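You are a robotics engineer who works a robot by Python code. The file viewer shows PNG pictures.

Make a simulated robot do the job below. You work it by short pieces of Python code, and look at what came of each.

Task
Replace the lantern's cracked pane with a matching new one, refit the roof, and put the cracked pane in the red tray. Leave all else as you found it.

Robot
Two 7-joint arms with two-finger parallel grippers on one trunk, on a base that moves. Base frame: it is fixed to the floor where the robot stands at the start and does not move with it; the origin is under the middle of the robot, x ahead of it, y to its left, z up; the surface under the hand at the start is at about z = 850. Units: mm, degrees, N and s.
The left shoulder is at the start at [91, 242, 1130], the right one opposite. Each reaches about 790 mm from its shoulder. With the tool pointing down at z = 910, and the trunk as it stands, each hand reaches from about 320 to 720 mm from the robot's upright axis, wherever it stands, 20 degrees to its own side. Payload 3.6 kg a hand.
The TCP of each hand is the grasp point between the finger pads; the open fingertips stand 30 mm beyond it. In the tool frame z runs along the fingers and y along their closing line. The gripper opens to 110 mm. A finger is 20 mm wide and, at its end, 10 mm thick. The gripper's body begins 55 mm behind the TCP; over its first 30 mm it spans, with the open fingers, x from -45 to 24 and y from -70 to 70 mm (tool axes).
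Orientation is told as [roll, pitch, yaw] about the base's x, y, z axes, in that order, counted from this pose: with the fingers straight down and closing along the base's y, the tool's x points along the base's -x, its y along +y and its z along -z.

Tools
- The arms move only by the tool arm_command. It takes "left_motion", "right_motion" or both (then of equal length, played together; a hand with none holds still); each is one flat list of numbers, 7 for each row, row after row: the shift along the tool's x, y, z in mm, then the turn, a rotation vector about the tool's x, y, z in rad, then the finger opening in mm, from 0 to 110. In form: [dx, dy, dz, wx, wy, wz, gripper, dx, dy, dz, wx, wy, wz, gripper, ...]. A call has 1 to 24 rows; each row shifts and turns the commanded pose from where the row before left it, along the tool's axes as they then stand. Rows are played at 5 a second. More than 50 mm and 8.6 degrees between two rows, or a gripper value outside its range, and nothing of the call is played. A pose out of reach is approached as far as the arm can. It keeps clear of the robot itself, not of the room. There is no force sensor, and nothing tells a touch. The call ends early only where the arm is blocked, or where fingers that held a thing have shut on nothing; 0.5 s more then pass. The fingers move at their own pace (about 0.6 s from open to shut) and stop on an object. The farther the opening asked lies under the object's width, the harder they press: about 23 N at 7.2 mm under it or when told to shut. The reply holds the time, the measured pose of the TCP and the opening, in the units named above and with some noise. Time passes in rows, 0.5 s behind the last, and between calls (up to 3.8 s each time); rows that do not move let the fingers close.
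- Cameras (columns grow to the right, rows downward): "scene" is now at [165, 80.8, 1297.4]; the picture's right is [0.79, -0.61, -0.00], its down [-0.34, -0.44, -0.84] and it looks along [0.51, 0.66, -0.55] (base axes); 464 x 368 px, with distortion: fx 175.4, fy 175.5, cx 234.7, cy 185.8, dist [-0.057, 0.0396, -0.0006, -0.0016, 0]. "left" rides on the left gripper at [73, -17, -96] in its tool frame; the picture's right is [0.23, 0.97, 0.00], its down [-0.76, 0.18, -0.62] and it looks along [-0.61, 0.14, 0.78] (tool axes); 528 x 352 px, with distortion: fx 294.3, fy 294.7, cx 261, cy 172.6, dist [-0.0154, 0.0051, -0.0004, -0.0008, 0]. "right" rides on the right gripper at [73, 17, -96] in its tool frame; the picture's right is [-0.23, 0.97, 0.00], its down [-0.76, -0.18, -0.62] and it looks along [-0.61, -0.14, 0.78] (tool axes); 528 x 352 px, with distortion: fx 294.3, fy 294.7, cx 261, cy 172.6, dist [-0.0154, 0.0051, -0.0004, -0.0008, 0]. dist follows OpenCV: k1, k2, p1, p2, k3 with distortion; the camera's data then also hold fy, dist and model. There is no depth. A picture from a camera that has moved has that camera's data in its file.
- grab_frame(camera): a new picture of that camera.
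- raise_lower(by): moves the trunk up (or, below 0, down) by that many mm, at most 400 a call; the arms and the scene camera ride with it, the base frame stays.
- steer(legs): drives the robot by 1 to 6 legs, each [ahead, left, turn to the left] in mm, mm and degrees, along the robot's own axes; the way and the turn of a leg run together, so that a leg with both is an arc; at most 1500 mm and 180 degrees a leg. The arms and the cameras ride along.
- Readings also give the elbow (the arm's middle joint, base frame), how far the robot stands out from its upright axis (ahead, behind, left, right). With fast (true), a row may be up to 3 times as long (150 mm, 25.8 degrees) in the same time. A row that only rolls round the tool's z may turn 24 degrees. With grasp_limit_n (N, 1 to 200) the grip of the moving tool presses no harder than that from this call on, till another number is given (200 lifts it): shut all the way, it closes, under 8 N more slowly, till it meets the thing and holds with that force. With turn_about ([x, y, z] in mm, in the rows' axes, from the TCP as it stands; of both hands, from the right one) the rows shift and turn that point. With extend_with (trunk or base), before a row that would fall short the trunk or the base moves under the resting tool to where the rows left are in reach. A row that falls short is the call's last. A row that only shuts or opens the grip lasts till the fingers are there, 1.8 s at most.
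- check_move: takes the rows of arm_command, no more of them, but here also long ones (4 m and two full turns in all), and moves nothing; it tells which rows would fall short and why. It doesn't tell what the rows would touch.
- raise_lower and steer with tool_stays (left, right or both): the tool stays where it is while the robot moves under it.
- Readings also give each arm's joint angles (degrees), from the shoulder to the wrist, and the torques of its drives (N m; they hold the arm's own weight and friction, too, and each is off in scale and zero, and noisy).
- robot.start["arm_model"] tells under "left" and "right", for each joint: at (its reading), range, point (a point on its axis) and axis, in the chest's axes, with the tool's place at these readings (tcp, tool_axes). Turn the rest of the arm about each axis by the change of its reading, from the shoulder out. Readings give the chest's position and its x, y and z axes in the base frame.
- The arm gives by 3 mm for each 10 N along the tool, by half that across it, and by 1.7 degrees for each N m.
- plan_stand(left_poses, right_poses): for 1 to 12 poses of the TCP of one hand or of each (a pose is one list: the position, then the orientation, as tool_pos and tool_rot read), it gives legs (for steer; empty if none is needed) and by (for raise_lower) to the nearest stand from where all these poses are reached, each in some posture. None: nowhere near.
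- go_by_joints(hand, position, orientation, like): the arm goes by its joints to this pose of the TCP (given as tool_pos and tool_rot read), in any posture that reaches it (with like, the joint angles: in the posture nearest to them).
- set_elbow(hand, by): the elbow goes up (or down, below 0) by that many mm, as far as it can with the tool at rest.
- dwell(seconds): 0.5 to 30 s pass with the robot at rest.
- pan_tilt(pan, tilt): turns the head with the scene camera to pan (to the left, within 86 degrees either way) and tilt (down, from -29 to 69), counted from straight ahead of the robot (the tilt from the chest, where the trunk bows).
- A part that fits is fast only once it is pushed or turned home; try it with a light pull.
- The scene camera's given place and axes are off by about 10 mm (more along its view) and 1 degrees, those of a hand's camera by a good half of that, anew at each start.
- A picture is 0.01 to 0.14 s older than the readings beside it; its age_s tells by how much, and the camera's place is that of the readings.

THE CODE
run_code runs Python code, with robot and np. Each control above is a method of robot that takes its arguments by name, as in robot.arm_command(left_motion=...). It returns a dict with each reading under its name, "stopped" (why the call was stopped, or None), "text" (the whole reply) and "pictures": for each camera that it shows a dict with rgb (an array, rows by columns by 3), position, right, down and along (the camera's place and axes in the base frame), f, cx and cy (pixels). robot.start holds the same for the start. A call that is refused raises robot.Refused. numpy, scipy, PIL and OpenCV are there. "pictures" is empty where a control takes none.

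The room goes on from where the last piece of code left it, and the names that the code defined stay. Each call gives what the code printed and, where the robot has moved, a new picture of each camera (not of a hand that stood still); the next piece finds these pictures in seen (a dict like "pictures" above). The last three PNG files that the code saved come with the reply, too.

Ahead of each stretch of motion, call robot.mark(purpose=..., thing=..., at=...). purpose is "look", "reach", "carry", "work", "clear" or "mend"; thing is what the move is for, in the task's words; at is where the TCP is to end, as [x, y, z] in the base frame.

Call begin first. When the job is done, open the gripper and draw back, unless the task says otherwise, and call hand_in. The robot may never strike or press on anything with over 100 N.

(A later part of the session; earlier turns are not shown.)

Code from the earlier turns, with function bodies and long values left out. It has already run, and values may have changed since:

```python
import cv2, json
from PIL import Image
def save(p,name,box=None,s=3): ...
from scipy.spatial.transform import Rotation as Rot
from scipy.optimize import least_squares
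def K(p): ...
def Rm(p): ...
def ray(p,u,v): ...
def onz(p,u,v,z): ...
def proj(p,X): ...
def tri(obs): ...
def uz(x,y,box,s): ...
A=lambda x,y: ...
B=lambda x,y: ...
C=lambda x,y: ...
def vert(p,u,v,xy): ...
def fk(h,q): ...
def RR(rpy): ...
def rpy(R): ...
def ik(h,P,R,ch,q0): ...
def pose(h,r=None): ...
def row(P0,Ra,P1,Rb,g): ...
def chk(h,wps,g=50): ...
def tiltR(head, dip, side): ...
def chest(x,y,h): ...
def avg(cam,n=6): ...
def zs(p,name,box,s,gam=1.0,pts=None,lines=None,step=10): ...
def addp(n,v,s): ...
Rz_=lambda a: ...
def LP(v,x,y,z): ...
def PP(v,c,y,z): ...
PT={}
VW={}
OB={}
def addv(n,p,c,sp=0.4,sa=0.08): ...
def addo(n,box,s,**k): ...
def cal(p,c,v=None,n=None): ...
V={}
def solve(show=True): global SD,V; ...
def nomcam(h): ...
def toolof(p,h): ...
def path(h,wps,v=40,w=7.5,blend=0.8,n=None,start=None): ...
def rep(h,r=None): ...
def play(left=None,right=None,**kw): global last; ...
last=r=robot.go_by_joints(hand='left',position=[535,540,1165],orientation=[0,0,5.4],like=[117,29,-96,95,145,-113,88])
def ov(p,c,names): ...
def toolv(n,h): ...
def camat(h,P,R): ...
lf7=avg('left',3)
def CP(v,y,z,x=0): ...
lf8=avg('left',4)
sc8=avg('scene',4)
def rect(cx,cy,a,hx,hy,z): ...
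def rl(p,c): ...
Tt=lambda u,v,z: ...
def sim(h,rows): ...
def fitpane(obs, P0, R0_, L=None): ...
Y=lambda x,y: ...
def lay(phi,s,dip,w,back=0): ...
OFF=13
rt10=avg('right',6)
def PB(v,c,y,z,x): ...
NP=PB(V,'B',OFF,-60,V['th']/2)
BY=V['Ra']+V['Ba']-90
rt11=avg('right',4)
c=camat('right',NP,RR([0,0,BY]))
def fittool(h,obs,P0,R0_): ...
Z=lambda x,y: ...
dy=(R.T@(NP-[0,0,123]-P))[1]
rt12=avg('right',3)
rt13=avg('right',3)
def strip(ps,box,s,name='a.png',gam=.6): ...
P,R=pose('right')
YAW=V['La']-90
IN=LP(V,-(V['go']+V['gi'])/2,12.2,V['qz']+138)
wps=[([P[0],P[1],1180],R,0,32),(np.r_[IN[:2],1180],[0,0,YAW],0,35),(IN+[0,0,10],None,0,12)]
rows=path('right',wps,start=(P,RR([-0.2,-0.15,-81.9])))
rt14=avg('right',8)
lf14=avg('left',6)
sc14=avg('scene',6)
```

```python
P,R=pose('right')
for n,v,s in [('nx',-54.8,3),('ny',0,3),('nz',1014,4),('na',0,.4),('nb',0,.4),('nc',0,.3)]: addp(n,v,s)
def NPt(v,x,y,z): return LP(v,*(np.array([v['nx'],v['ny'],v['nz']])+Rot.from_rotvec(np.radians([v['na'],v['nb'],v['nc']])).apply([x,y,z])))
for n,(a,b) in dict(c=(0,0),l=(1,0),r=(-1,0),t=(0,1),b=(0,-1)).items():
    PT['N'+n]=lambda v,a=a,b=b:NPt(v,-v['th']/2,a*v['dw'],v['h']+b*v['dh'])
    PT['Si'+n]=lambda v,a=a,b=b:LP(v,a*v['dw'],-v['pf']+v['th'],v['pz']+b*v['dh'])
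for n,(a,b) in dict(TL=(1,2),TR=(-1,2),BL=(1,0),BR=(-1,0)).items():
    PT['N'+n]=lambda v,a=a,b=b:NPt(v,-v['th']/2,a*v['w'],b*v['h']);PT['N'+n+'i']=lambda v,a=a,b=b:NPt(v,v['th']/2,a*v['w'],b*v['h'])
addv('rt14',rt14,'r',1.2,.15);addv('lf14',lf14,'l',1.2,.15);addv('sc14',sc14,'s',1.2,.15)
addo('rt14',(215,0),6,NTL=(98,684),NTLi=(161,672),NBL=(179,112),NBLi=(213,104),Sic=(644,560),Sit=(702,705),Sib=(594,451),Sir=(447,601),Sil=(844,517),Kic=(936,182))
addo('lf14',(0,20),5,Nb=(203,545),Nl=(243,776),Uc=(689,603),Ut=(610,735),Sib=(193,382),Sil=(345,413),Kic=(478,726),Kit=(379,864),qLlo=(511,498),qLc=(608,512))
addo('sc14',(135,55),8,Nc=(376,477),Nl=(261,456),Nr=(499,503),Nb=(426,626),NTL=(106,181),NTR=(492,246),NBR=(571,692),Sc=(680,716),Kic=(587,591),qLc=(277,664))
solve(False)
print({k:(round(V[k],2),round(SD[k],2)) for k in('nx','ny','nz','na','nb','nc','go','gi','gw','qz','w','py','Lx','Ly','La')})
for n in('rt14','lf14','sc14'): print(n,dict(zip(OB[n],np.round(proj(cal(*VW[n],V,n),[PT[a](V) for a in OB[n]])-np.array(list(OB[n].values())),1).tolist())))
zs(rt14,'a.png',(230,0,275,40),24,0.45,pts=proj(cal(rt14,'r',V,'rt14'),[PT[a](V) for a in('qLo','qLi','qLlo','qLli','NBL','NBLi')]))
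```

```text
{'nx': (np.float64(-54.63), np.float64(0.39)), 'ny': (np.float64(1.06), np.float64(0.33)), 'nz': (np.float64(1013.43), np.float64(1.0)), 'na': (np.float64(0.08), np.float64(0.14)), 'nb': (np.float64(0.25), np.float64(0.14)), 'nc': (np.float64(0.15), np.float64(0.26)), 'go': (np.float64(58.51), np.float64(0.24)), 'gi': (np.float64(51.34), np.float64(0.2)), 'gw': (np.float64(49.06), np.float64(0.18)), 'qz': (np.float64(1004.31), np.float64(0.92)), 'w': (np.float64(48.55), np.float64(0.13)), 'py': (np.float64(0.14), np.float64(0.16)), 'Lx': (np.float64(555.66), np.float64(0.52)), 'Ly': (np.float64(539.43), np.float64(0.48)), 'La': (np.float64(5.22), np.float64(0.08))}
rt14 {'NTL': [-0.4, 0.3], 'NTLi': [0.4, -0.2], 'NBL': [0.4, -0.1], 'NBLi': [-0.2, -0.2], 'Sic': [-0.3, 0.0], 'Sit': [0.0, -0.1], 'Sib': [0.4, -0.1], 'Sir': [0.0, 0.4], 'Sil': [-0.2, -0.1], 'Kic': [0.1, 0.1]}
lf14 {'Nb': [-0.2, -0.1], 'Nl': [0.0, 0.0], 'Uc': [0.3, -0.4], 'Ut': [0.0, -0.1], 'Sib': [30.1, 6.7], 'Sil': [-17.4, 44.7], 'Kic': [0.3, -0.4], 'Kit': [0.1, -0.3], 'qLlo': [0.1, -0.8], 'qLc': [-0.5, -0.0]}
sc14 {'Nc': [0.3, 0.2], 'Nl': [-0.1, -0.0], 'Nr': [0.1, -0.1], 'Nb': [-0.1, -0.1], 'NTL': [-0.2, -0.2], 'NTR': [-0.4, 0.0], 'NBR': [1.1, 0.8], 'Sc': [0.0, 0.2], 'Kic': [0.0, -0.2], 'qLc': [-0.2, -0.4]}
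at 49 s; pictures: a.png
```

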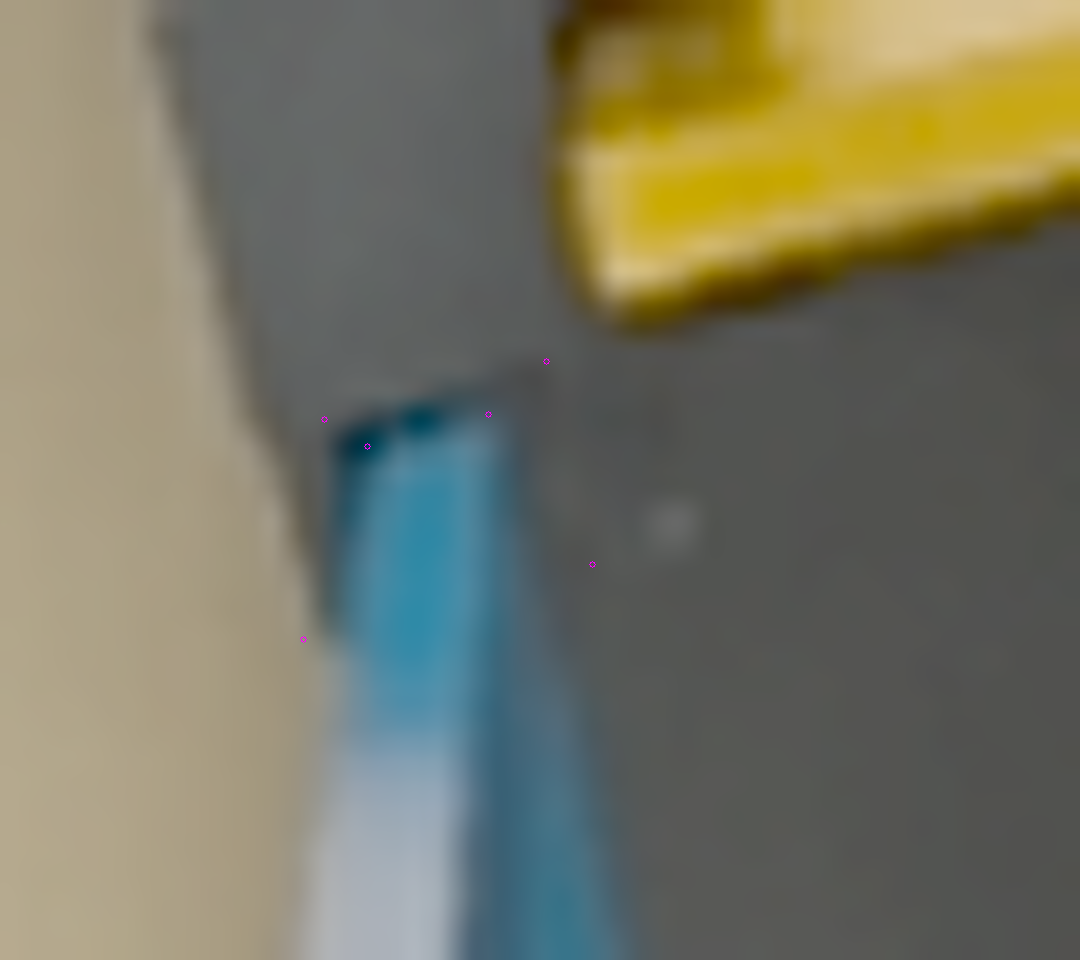

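```python
del OB['lf14']['Sil'];addo('lf14',(0,20),5,Sir=(193,382),Sib=(345,413));del OB['sc14']['NBR']
solve(False)
print({k:(round(float(V[k]),2),round(float(SD[k]),2)) for k in('nx','ny','nz','na','nb','nc','go','gi','gw','qz','w','py','Lx','Ly','La')})
def nudge(h,d,rot=(0,0,0),n=2,g=0,about=0):
    # d, rot in the lantern's axes; about: distance of the pivot along the tool
    P,R=pose(h);L=Rz_(V['La']);dR=Rot.from_rotvec(L@np.radians(rot)).as_matrix();R1=dR@R
    P1=P+L@np.array(d,float)+about*(R[:,2]-R1[:,2]);q=np.array(row(P,R,P1,R1,g));q[:6]/=n
    return [list(q)]*n
gx=-(V['go']+V['gi'])/2
r=play(right=nudge('right',[gx-V['nx'],-V['ny'],-(V['nz']-V['qz']-2.2)],n=3))
rt15=avg('right',8);lf15=avg('left',6);sc15=avg('scene',6)
strip((rt14,rt15),(230,0,275,40),16,'a.png',.45);strip((lf8,lf15),(0,70,140,160),6,'b.png',.6);strip((sc8,sc15),(160,110,220,160),12,'c.png',.6)
```

```text
{'nx': (-54.67, 0.39), 'ny': (0.96, 0.32), 'nz': (1013.25, 0.99), 'na': (0.06, 0.14), 'nb': (0.28, 0.14), 'nc': (0.07, 0.26), 'go': (58.53, 0.23), 'gi': (51.36, 0.2), 'gw': (49.07, 0.18), 'qz': (1004.3, 0.92), 'w': (48.57, 0.13), 'py': (0.16, 0.16), 'Lx': (555.59, 0.52), 'Ly': (539.4, 0.48), 'La': (5.25, 0.08)}
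right t=50.2 pos [499.9, 545.8, 1146.0] rot [-0.1, 0.1, -84.9] grip 3.4
   q [118.3, -16.9, -101.7, 55.7, -95.9, 106.2, -38.4] tau [14.79, 3.83, 5.58, -3.45, 0.11, 0.05, -0.01] stopped None
at 50 s; pictures: scene, right, a.png, b.png, c.png
```

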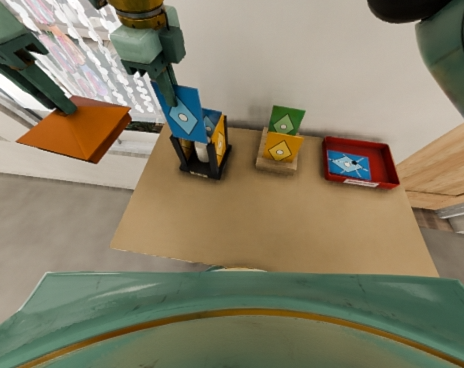

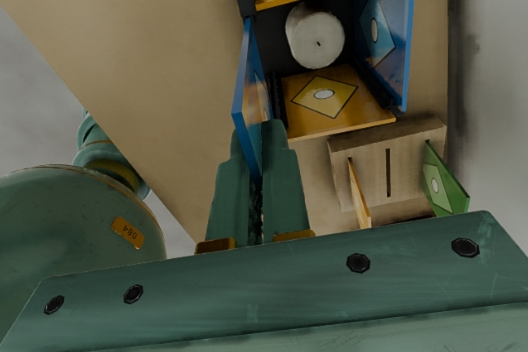

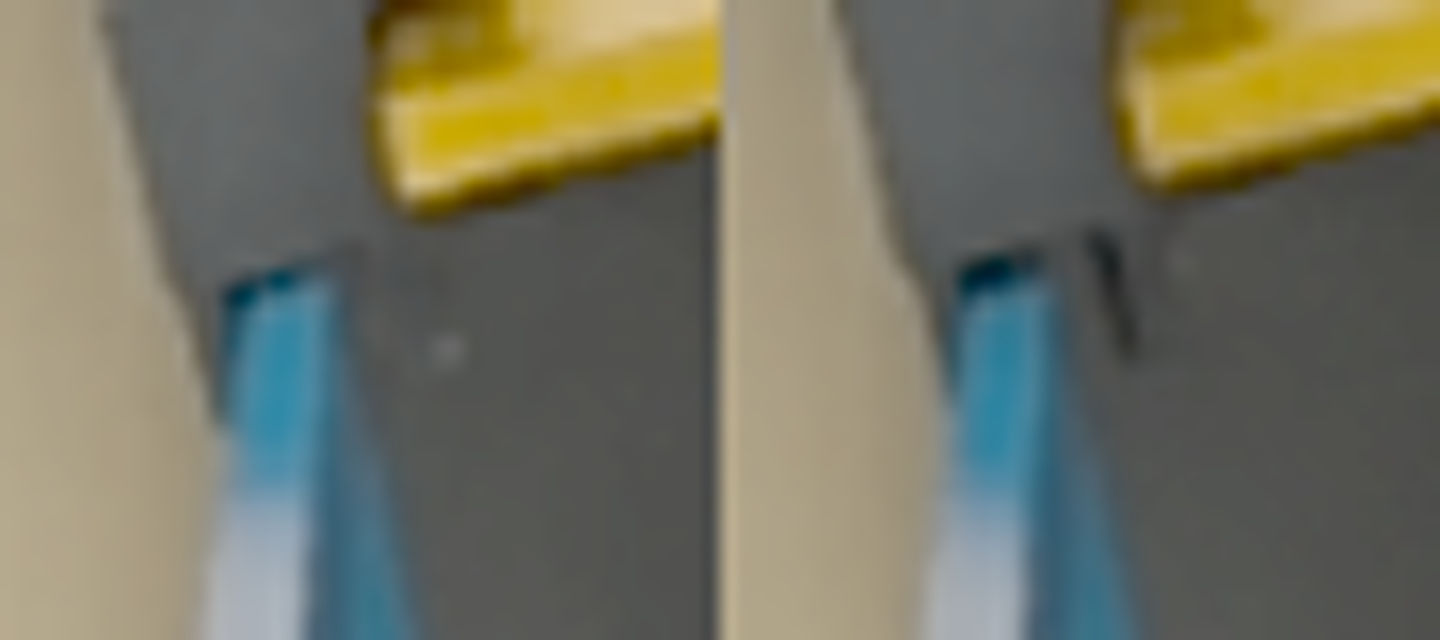

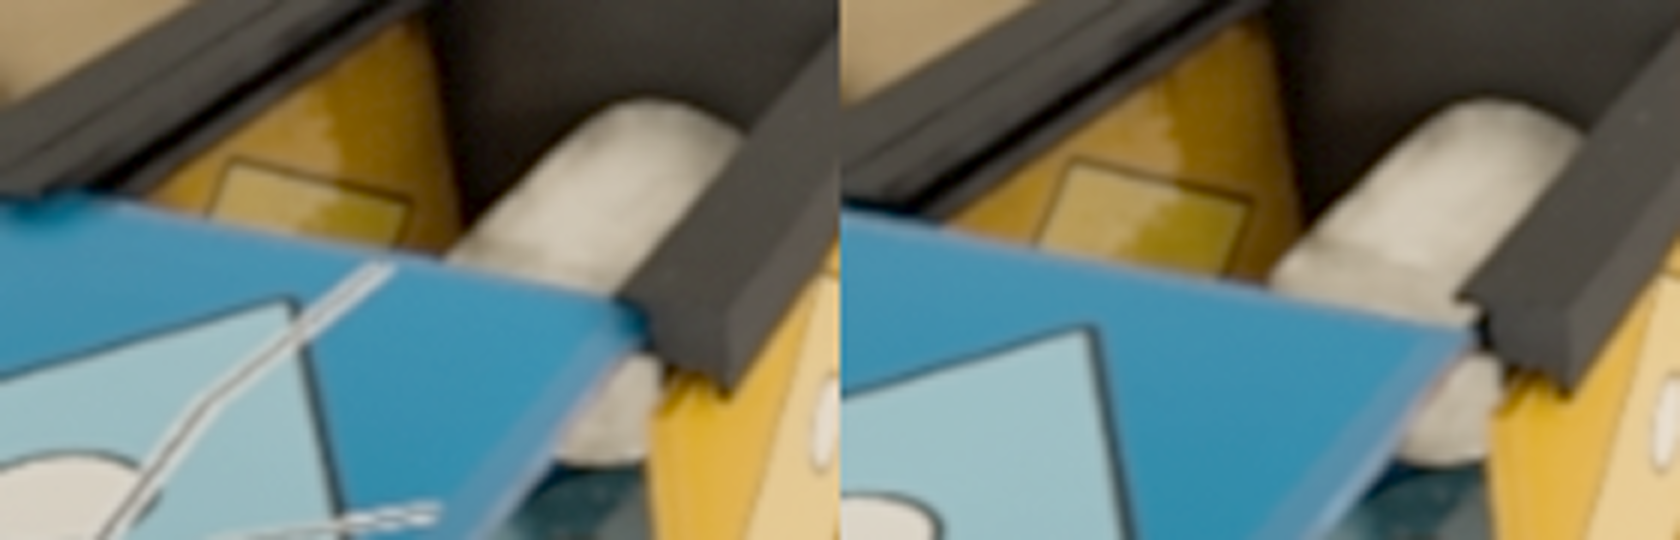

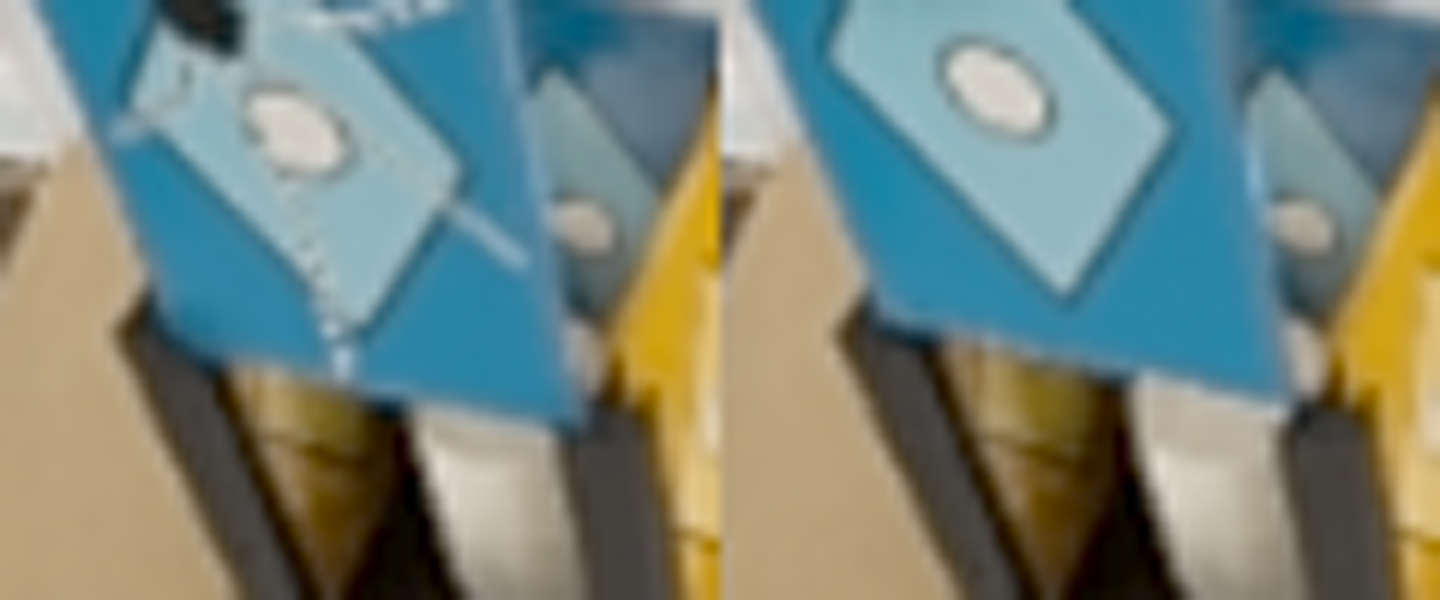

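```python
robot.mark(purpose="work",thing="matching new blue pane",at=[499.7,546.3,1006.5])
r=play(right=nudge('right',[0.9,0,-0.8],n=1)+nudge('right',[0.1,0,-6.2],n=3))
rt16=avg('right',6);lf16=avg('left',4);sc16=avg('scene',4)
strip((rt15,rt16),(215,0,305,130),7,'a.png',.45);strip((lf15,lf16),(0,70,140,160),6,'b.png',.6);strip((sc15,sc16),(160,110,220,160),12,'c.png',.6)
```

```text
right t=51.3 pos [501.3, 546.3, 1138.7] rot [-0.1, 0.1, -84.9] grip 3.4
   q [117.4, -16.8, -102.1, 55.8, -96.2, 105.4, -38.0] tau [14.95, 2.96, 5.82, -3.62, 0.04, 0.0, -0.05] stopped None
at 51 s; pictures: scene, right, a.png, b.png, c.png
```

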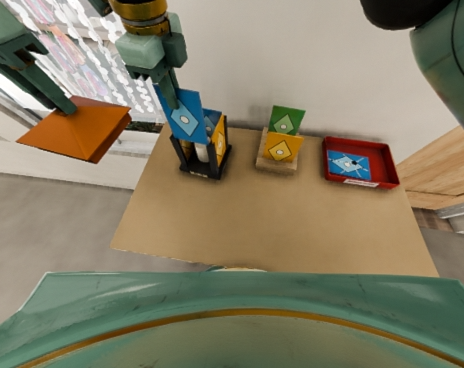

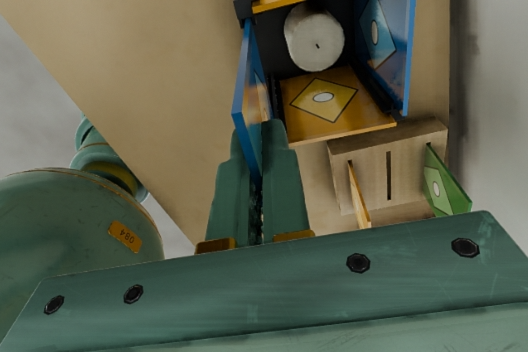

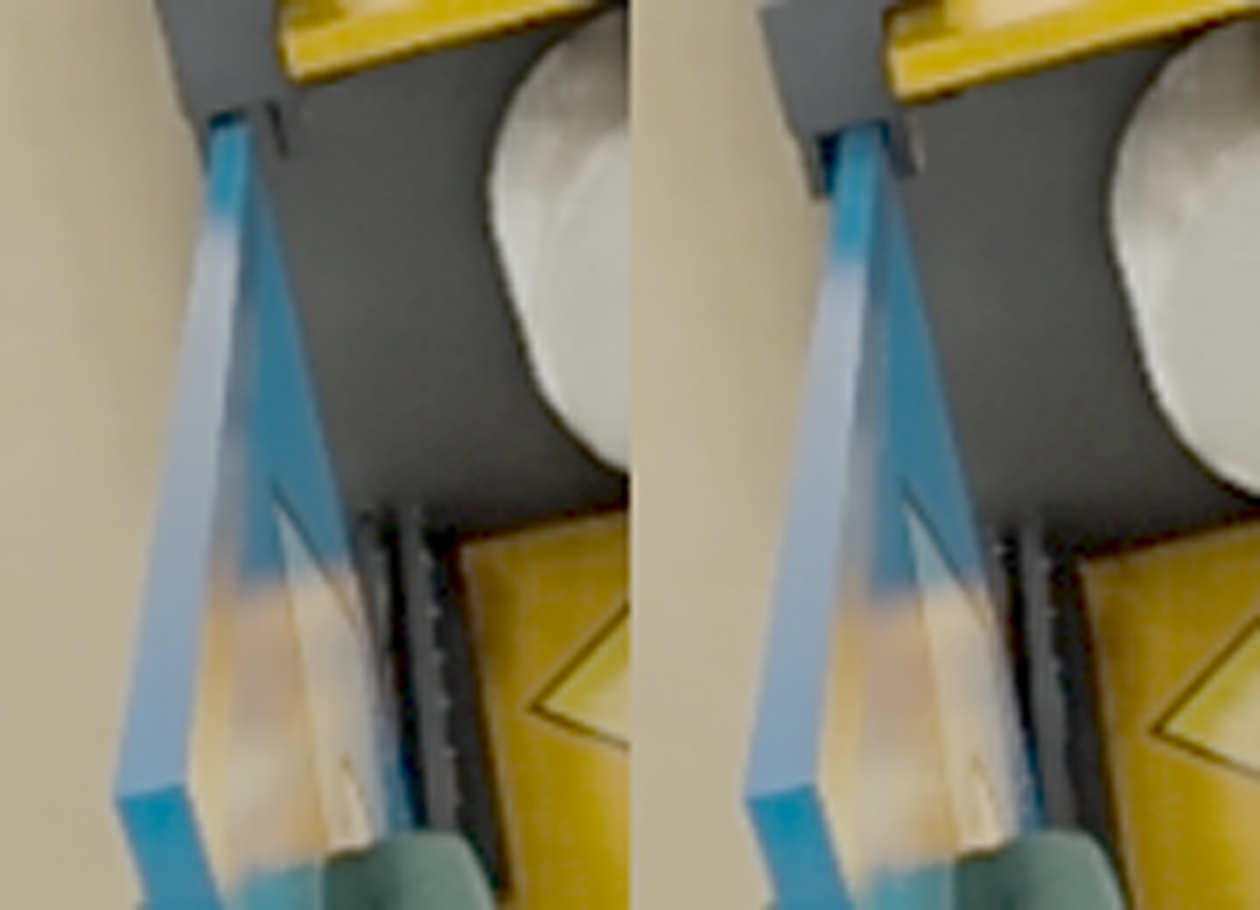

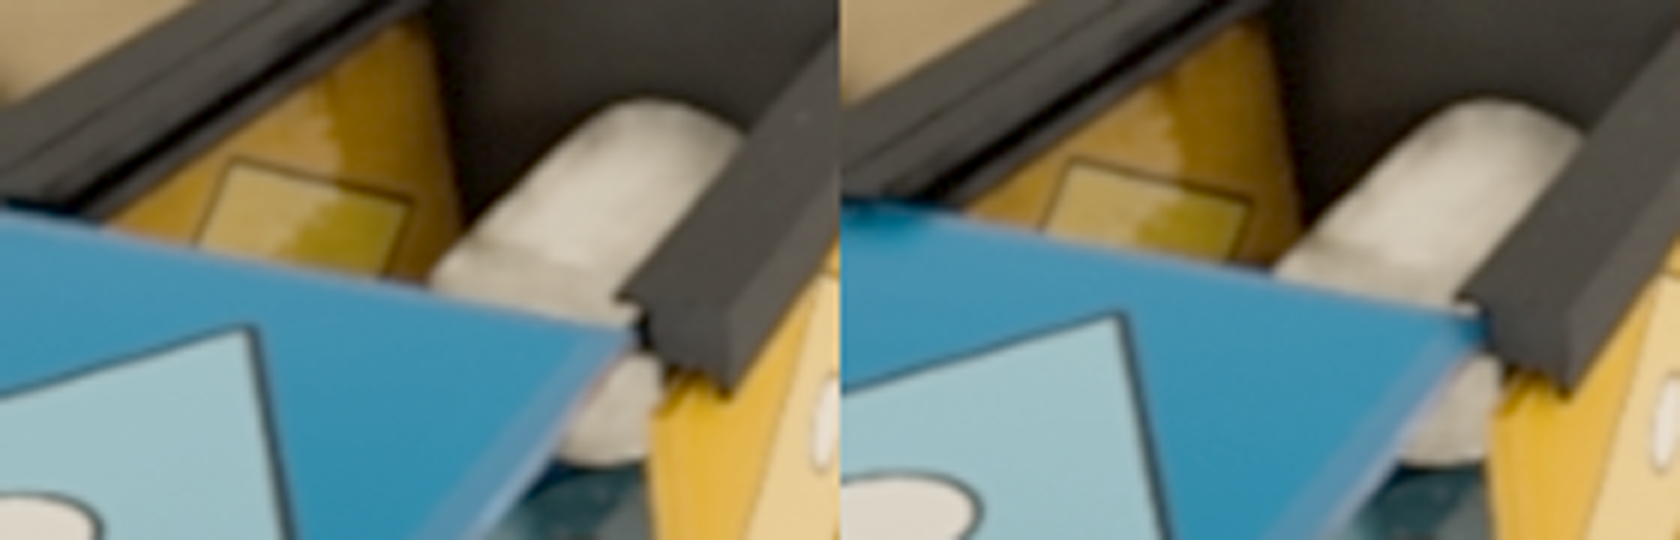

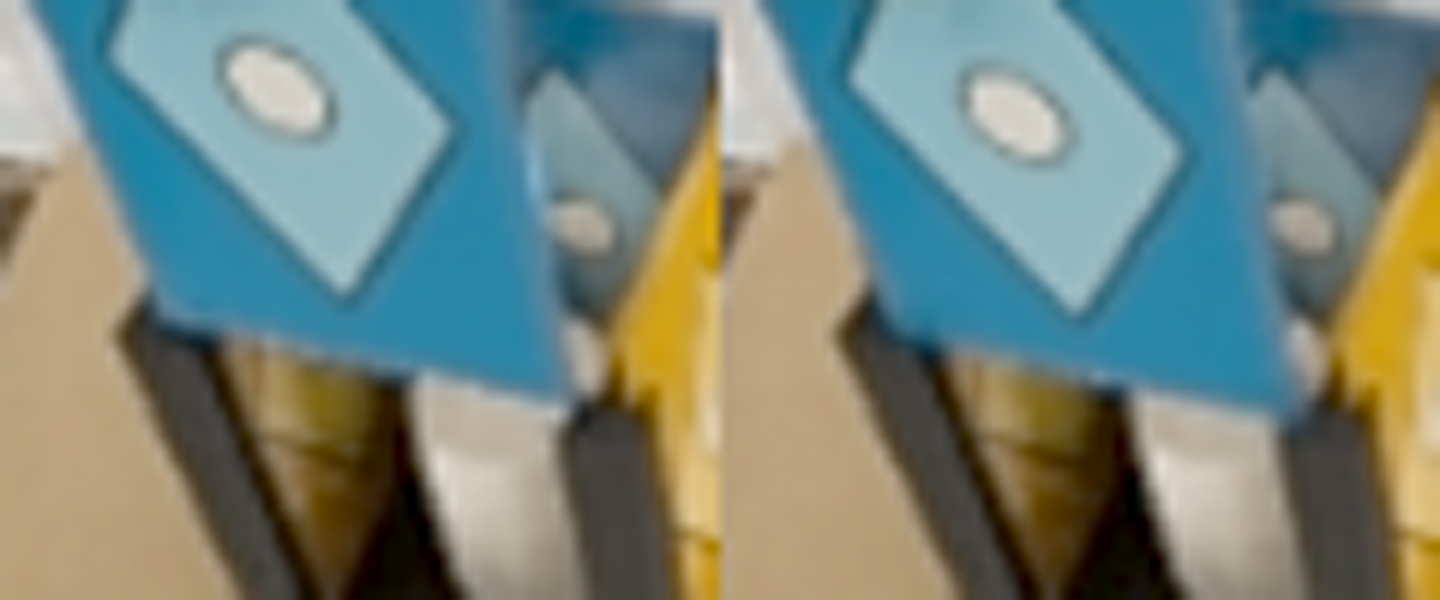

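```python
r=play(right=nudge('right',[-0.4,-0.3,-10],n=2)+nudge('right',[0,0,-27],n=3))
rt17=avg('right',4);lf17=avg('left',3);sc17=avg('scene',3)
strip((rt16,rt17),(215,0,305,130),7,'a.png',.45);strip((lf16,lf17),(0,30,150,160),5,'b.png',.6);strip((sc16,sc17),(160,100,240,190),9,'c.png',.6)
```

```text
right t=52.7 pos [499.7, 545.5, 1102.6] rot [0.0, 0.1, -84.9] grip 3.4
   q [113.6, -16.3, -103.1, 58.9, -97.6, 101.0, -33.8] tau [15.5, 2.99, 6.09, -2.59, 0.12, 0.03, 0.08] stopped None
at 53 s; pictures: scene, right, a.png, b.png, c.png
```

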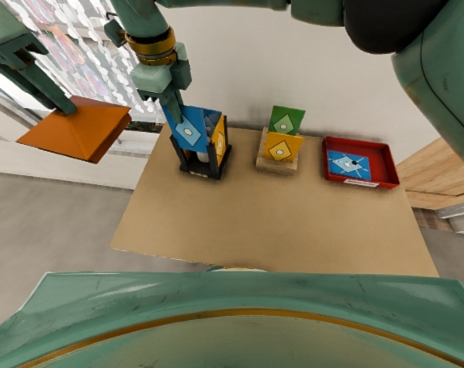

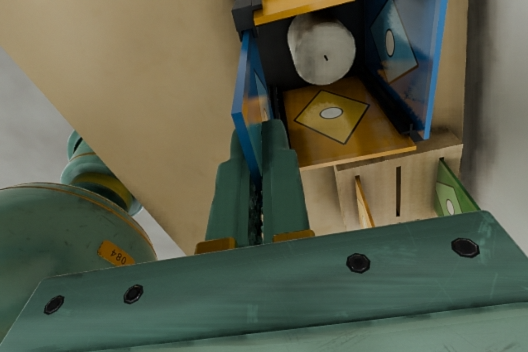

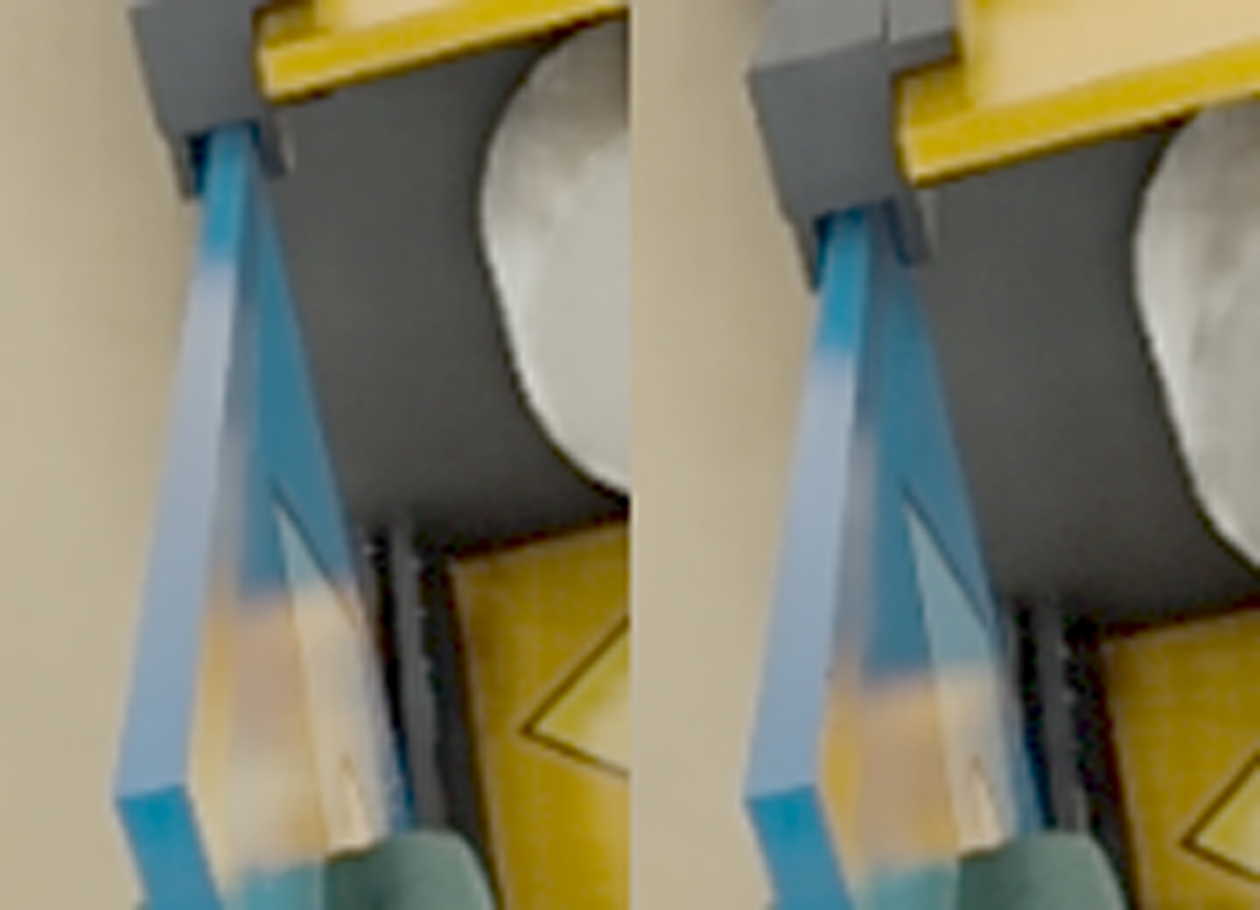

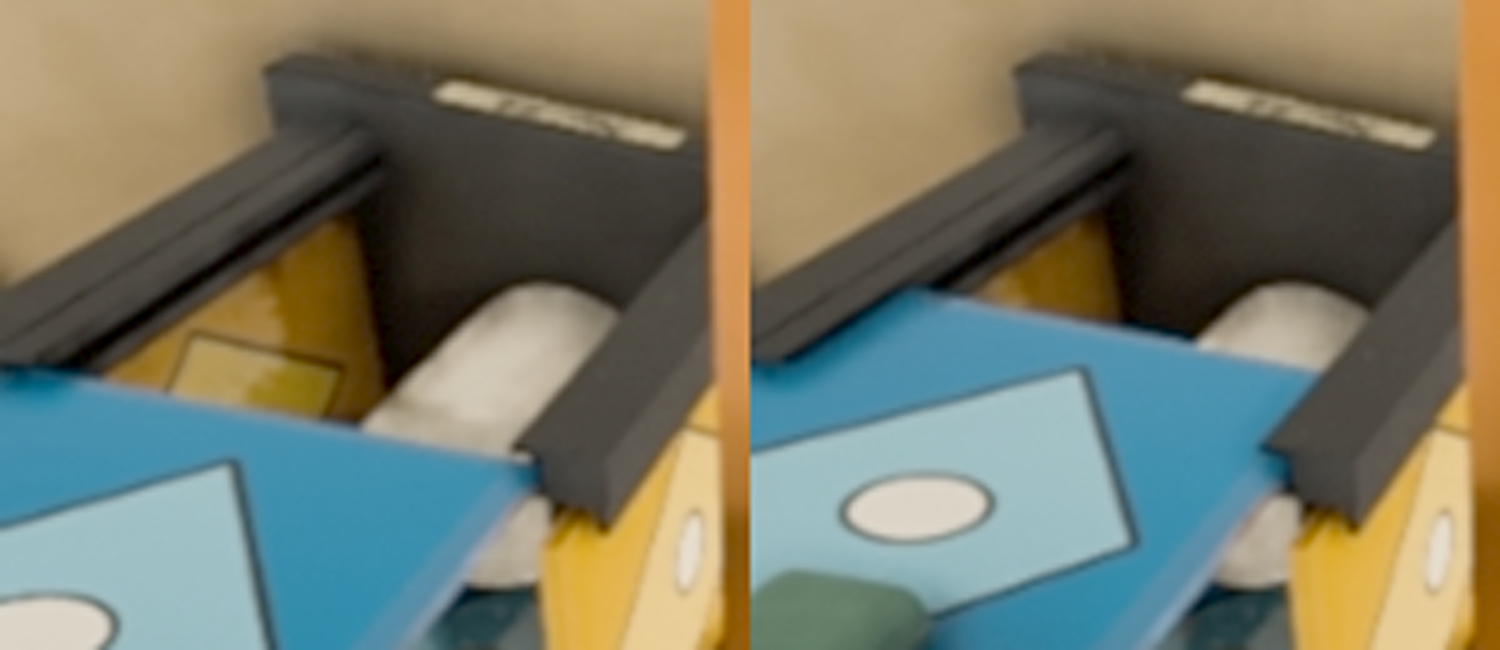

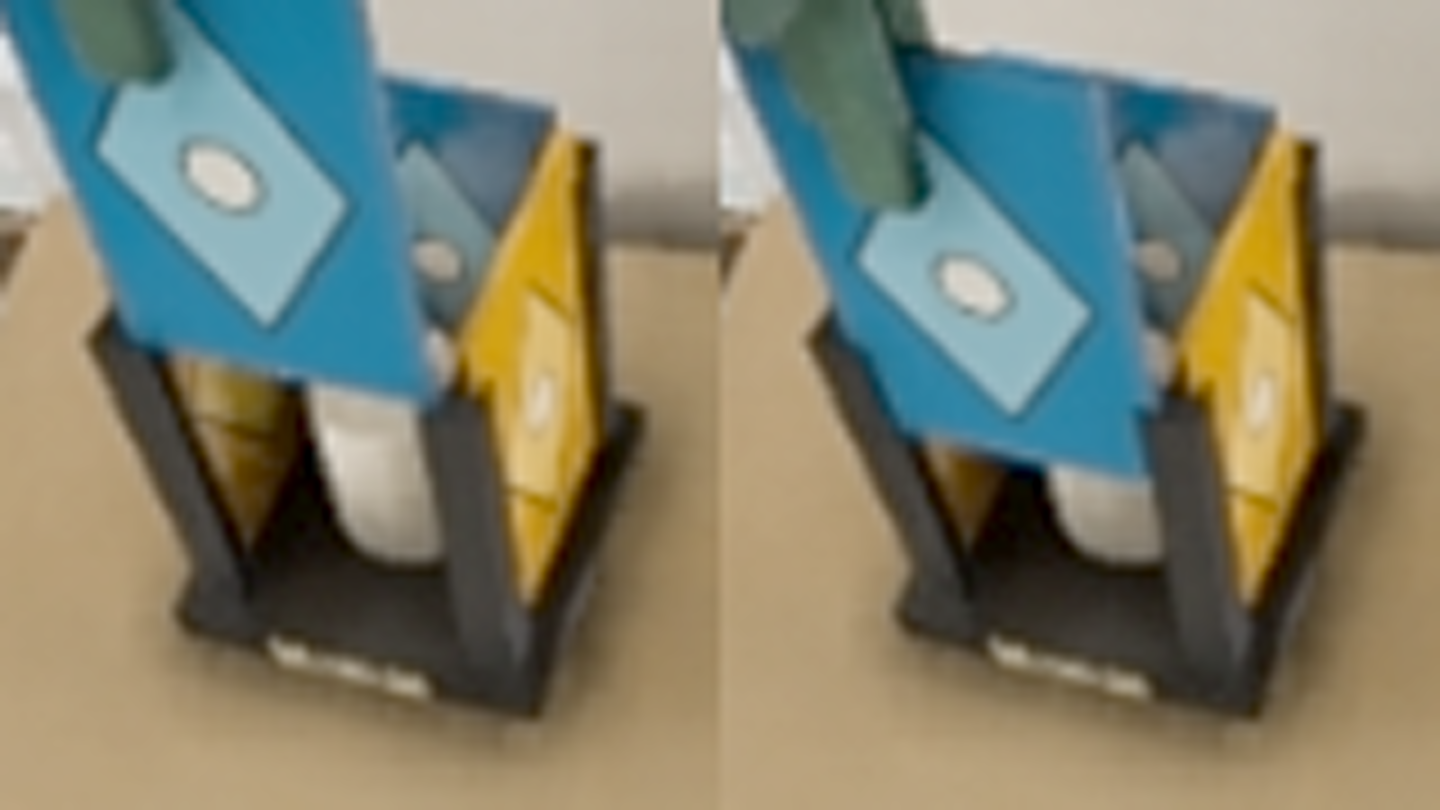

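```python
r=play(right=nudge('right',[0.2,0,-10],n=1)+nudge('right',[0.1,0,-64],n=4)+nudge('right',[0,0,-14],n=2))
rt18=avg('right',4);lf18=avg('left',3);sc18=avg('scene',3)
strip((rt17,rt18),(195,0,305,150),6,'a.png',.45);strip((lf7,lf18),(0,30,150,160),5,'b.png',.6)
```

```text
right t=54.5 pos [500.2, 545.9, 1014.7] rot [-0.2, -0.3, -84.9] grip 3.4
   q [103.7, -17.1, -107.4, 59.1, -100.9, 92.3, -28.8] tau [15.59, 1.14, 5.93, -2.39, -0.12, -0.16, 0.05] stopped None
at 54 s; pictures: scene, right, a.png, b.png
```

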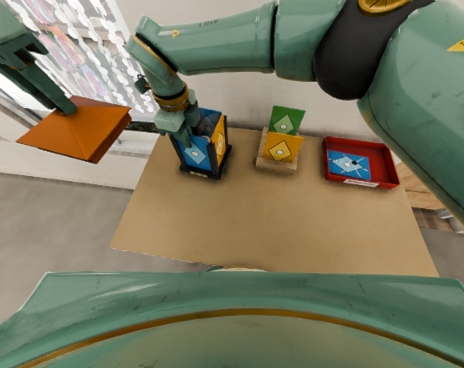

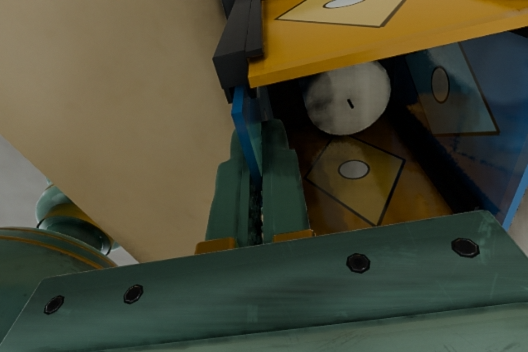

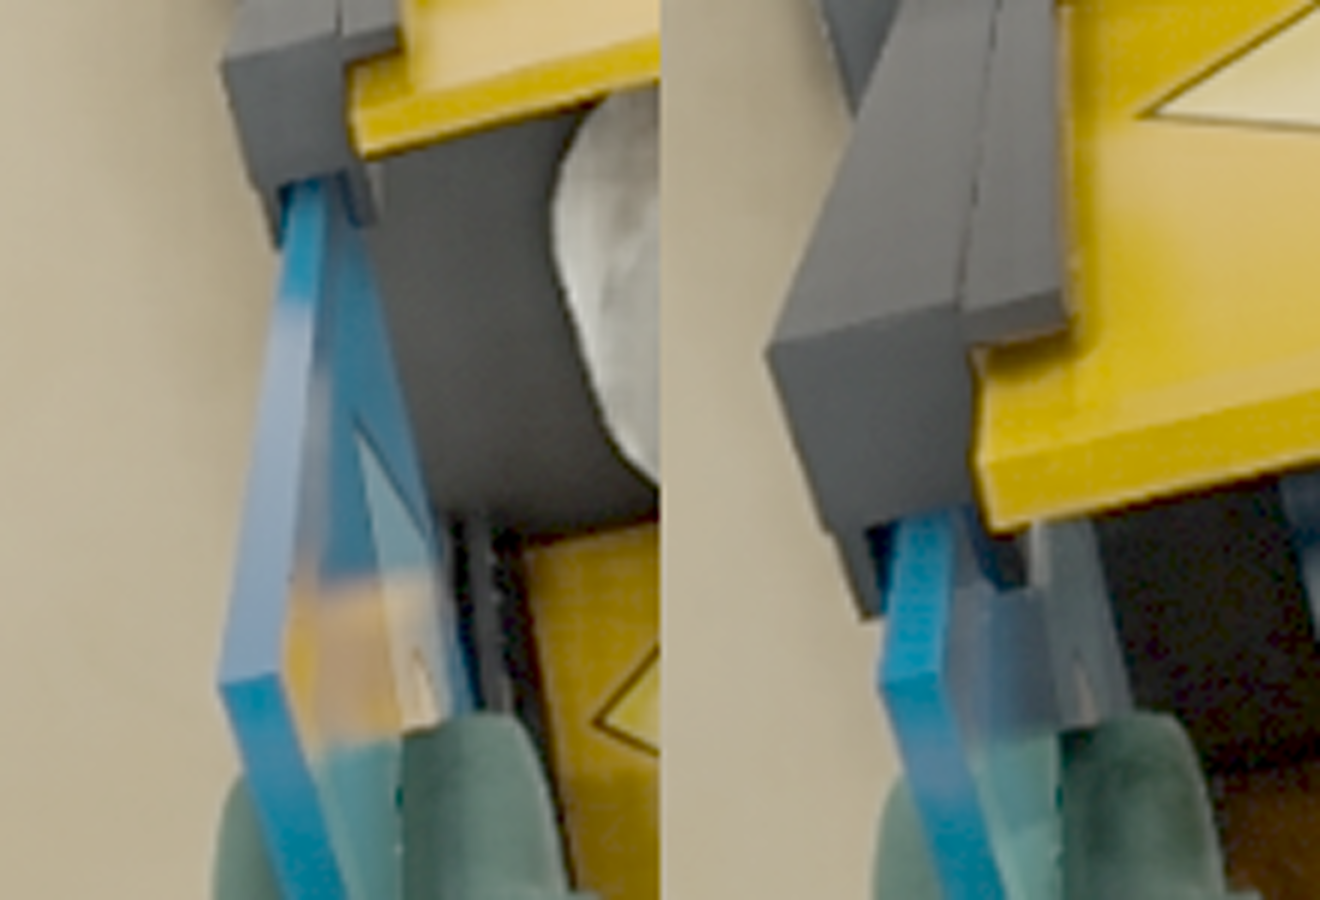

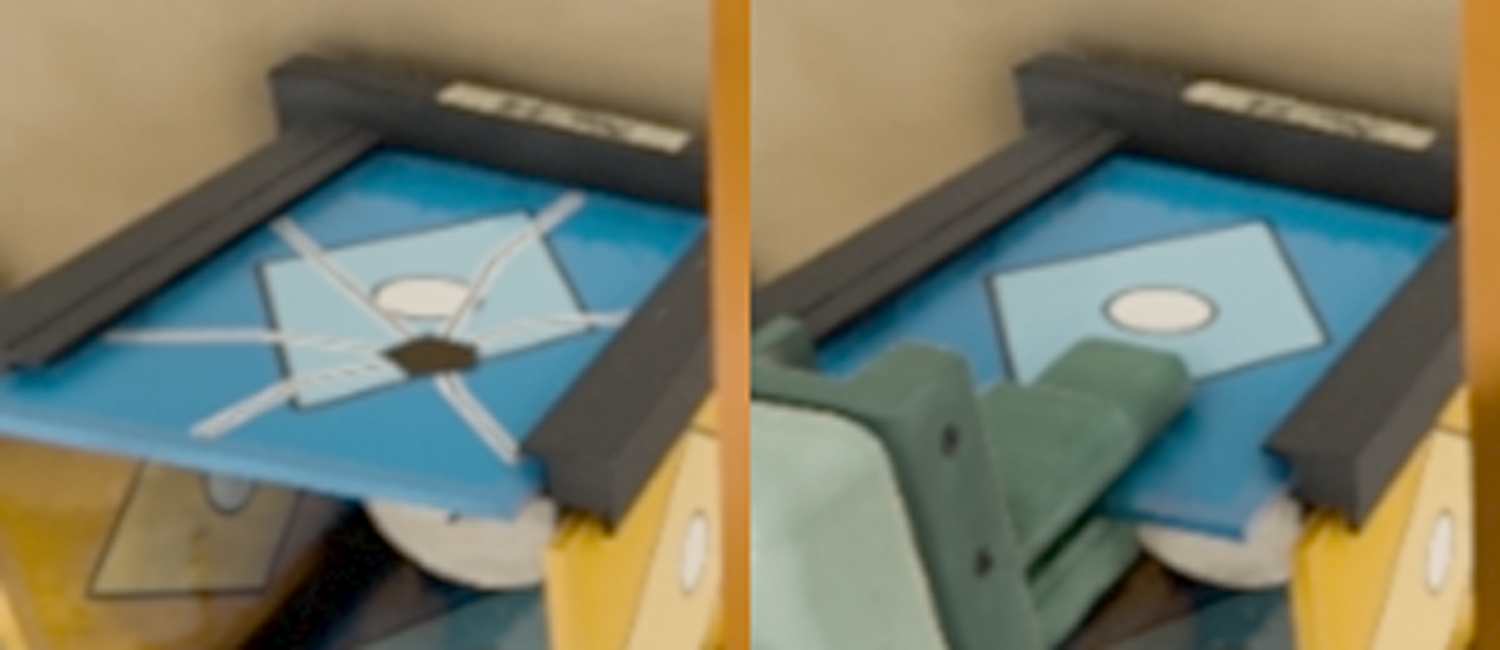

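```python
r18=last
r=play(right=nudge('right',[0,0,-6],n=2)+nudge('right',[0,0,-5],n=3))
r19=r;rt19=avg('right',4);lf19=avg('left',3)
strip((rt18,rt19),(195,0,305,150),6,'a.png',.45);strip((lf7,lf19),(0,30,150,160),5,'b.png',.6)
print(toolof(rt18,'right')[0],toolof(rt19,'right')[0])
```

```text
right t=55.8 pos [499.6, 545.5, 1008.8] rot [-0.1, -0.3, -84.9] grip 3.4
   q [102.9, -17.2, -107.9, 58.8, -101.1, 91.7, -28.6] tau [11.03, 0.35, 3.29, -1.89, -0.17, -0.39, 0.03] stopped None
[ 501.4  546.  1014.2] [ 501.2  545.6 1006. ]
at 56 s; pictures: scene, right, a.png, b.png
```

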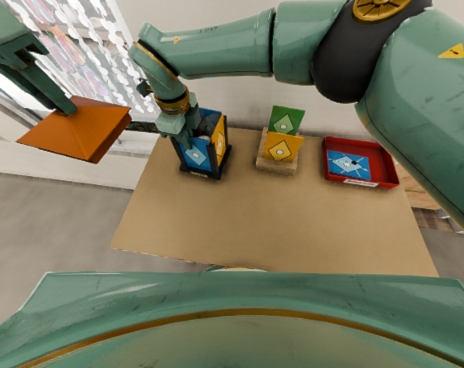

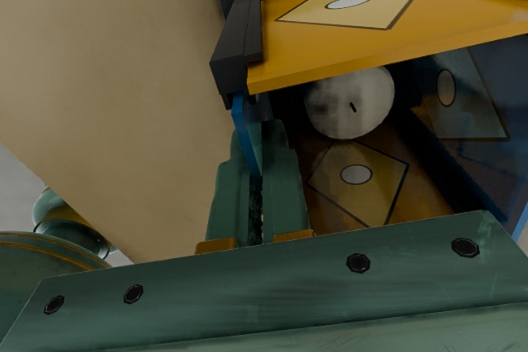

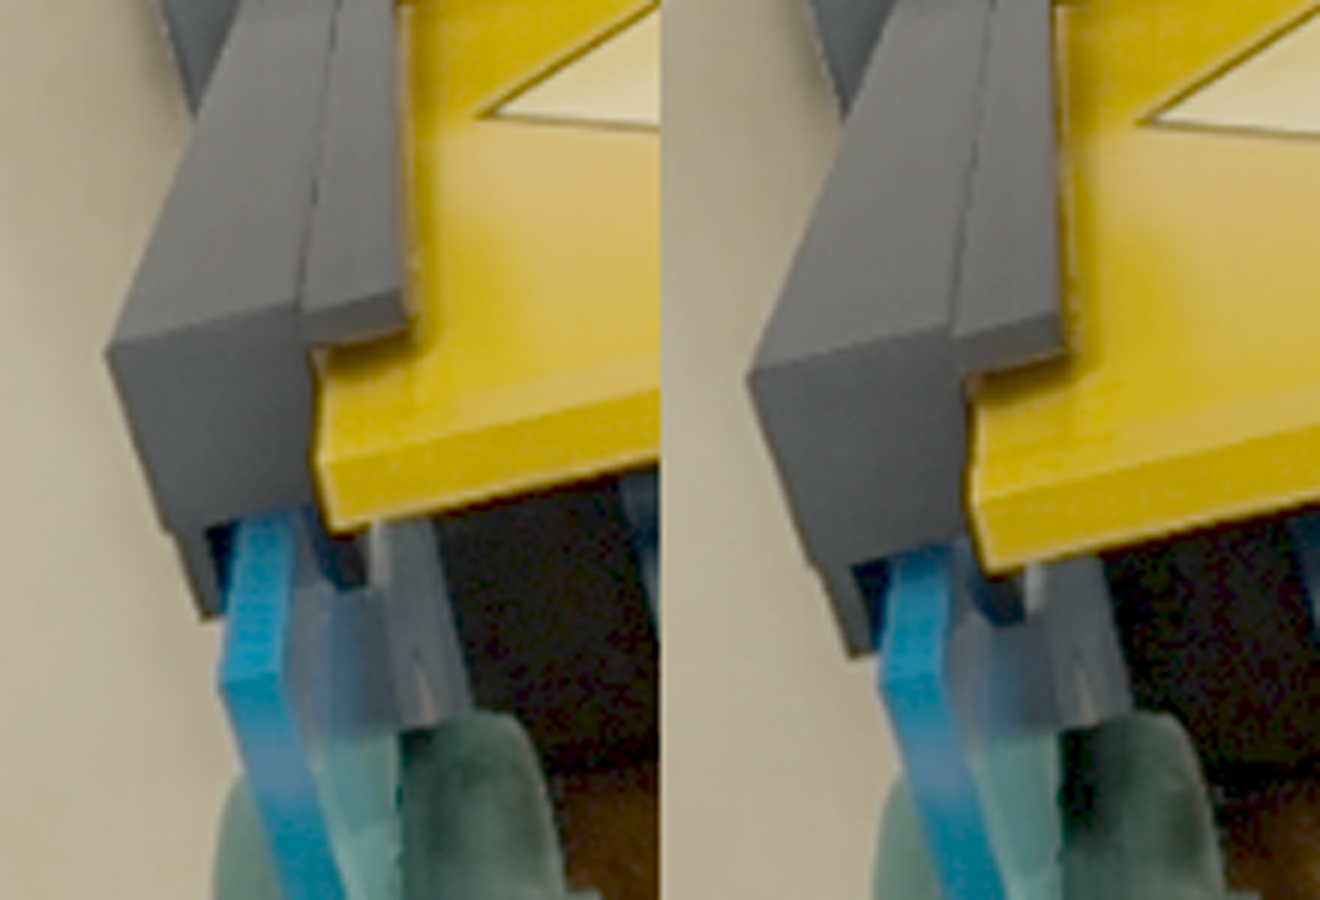

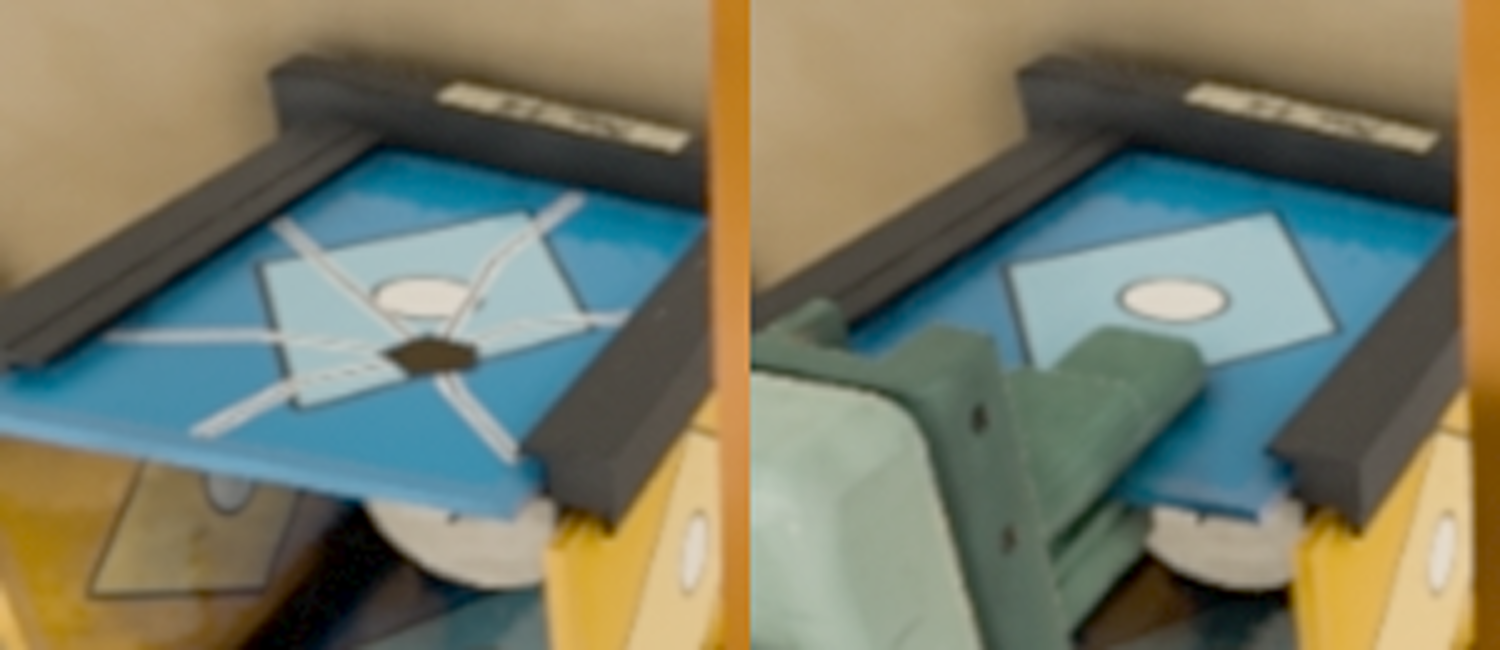

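```python
r=play(right=nudge('right',[0,0,6.0],n=3))
r20=r;rt20=avg('right',4);lf20=avg('left',3)
strip((rt19,rt20),(195,0,305,150),6,'a.png',.45);strip((lf19,lf20),(0,30,150,160),5,'b.png',.6)
print(toolof(rt20,'right')[0])
```

```text
right t=56.6 pos [500.5, 546.3, 1008.4] rot [-0.1, 0.0, -84.9] grip 3.4
   q [103.1, -16.8, -107.7, 59.5, -101.1, 91.5, -28.2] tau [16.41, 2.22, 5.91, -3.11, -0.35, -0.14, 0.01] stopped None
[ 499.6  545.3 1006.2]
at 57 s; pictures: scene, a.png, b.png
```

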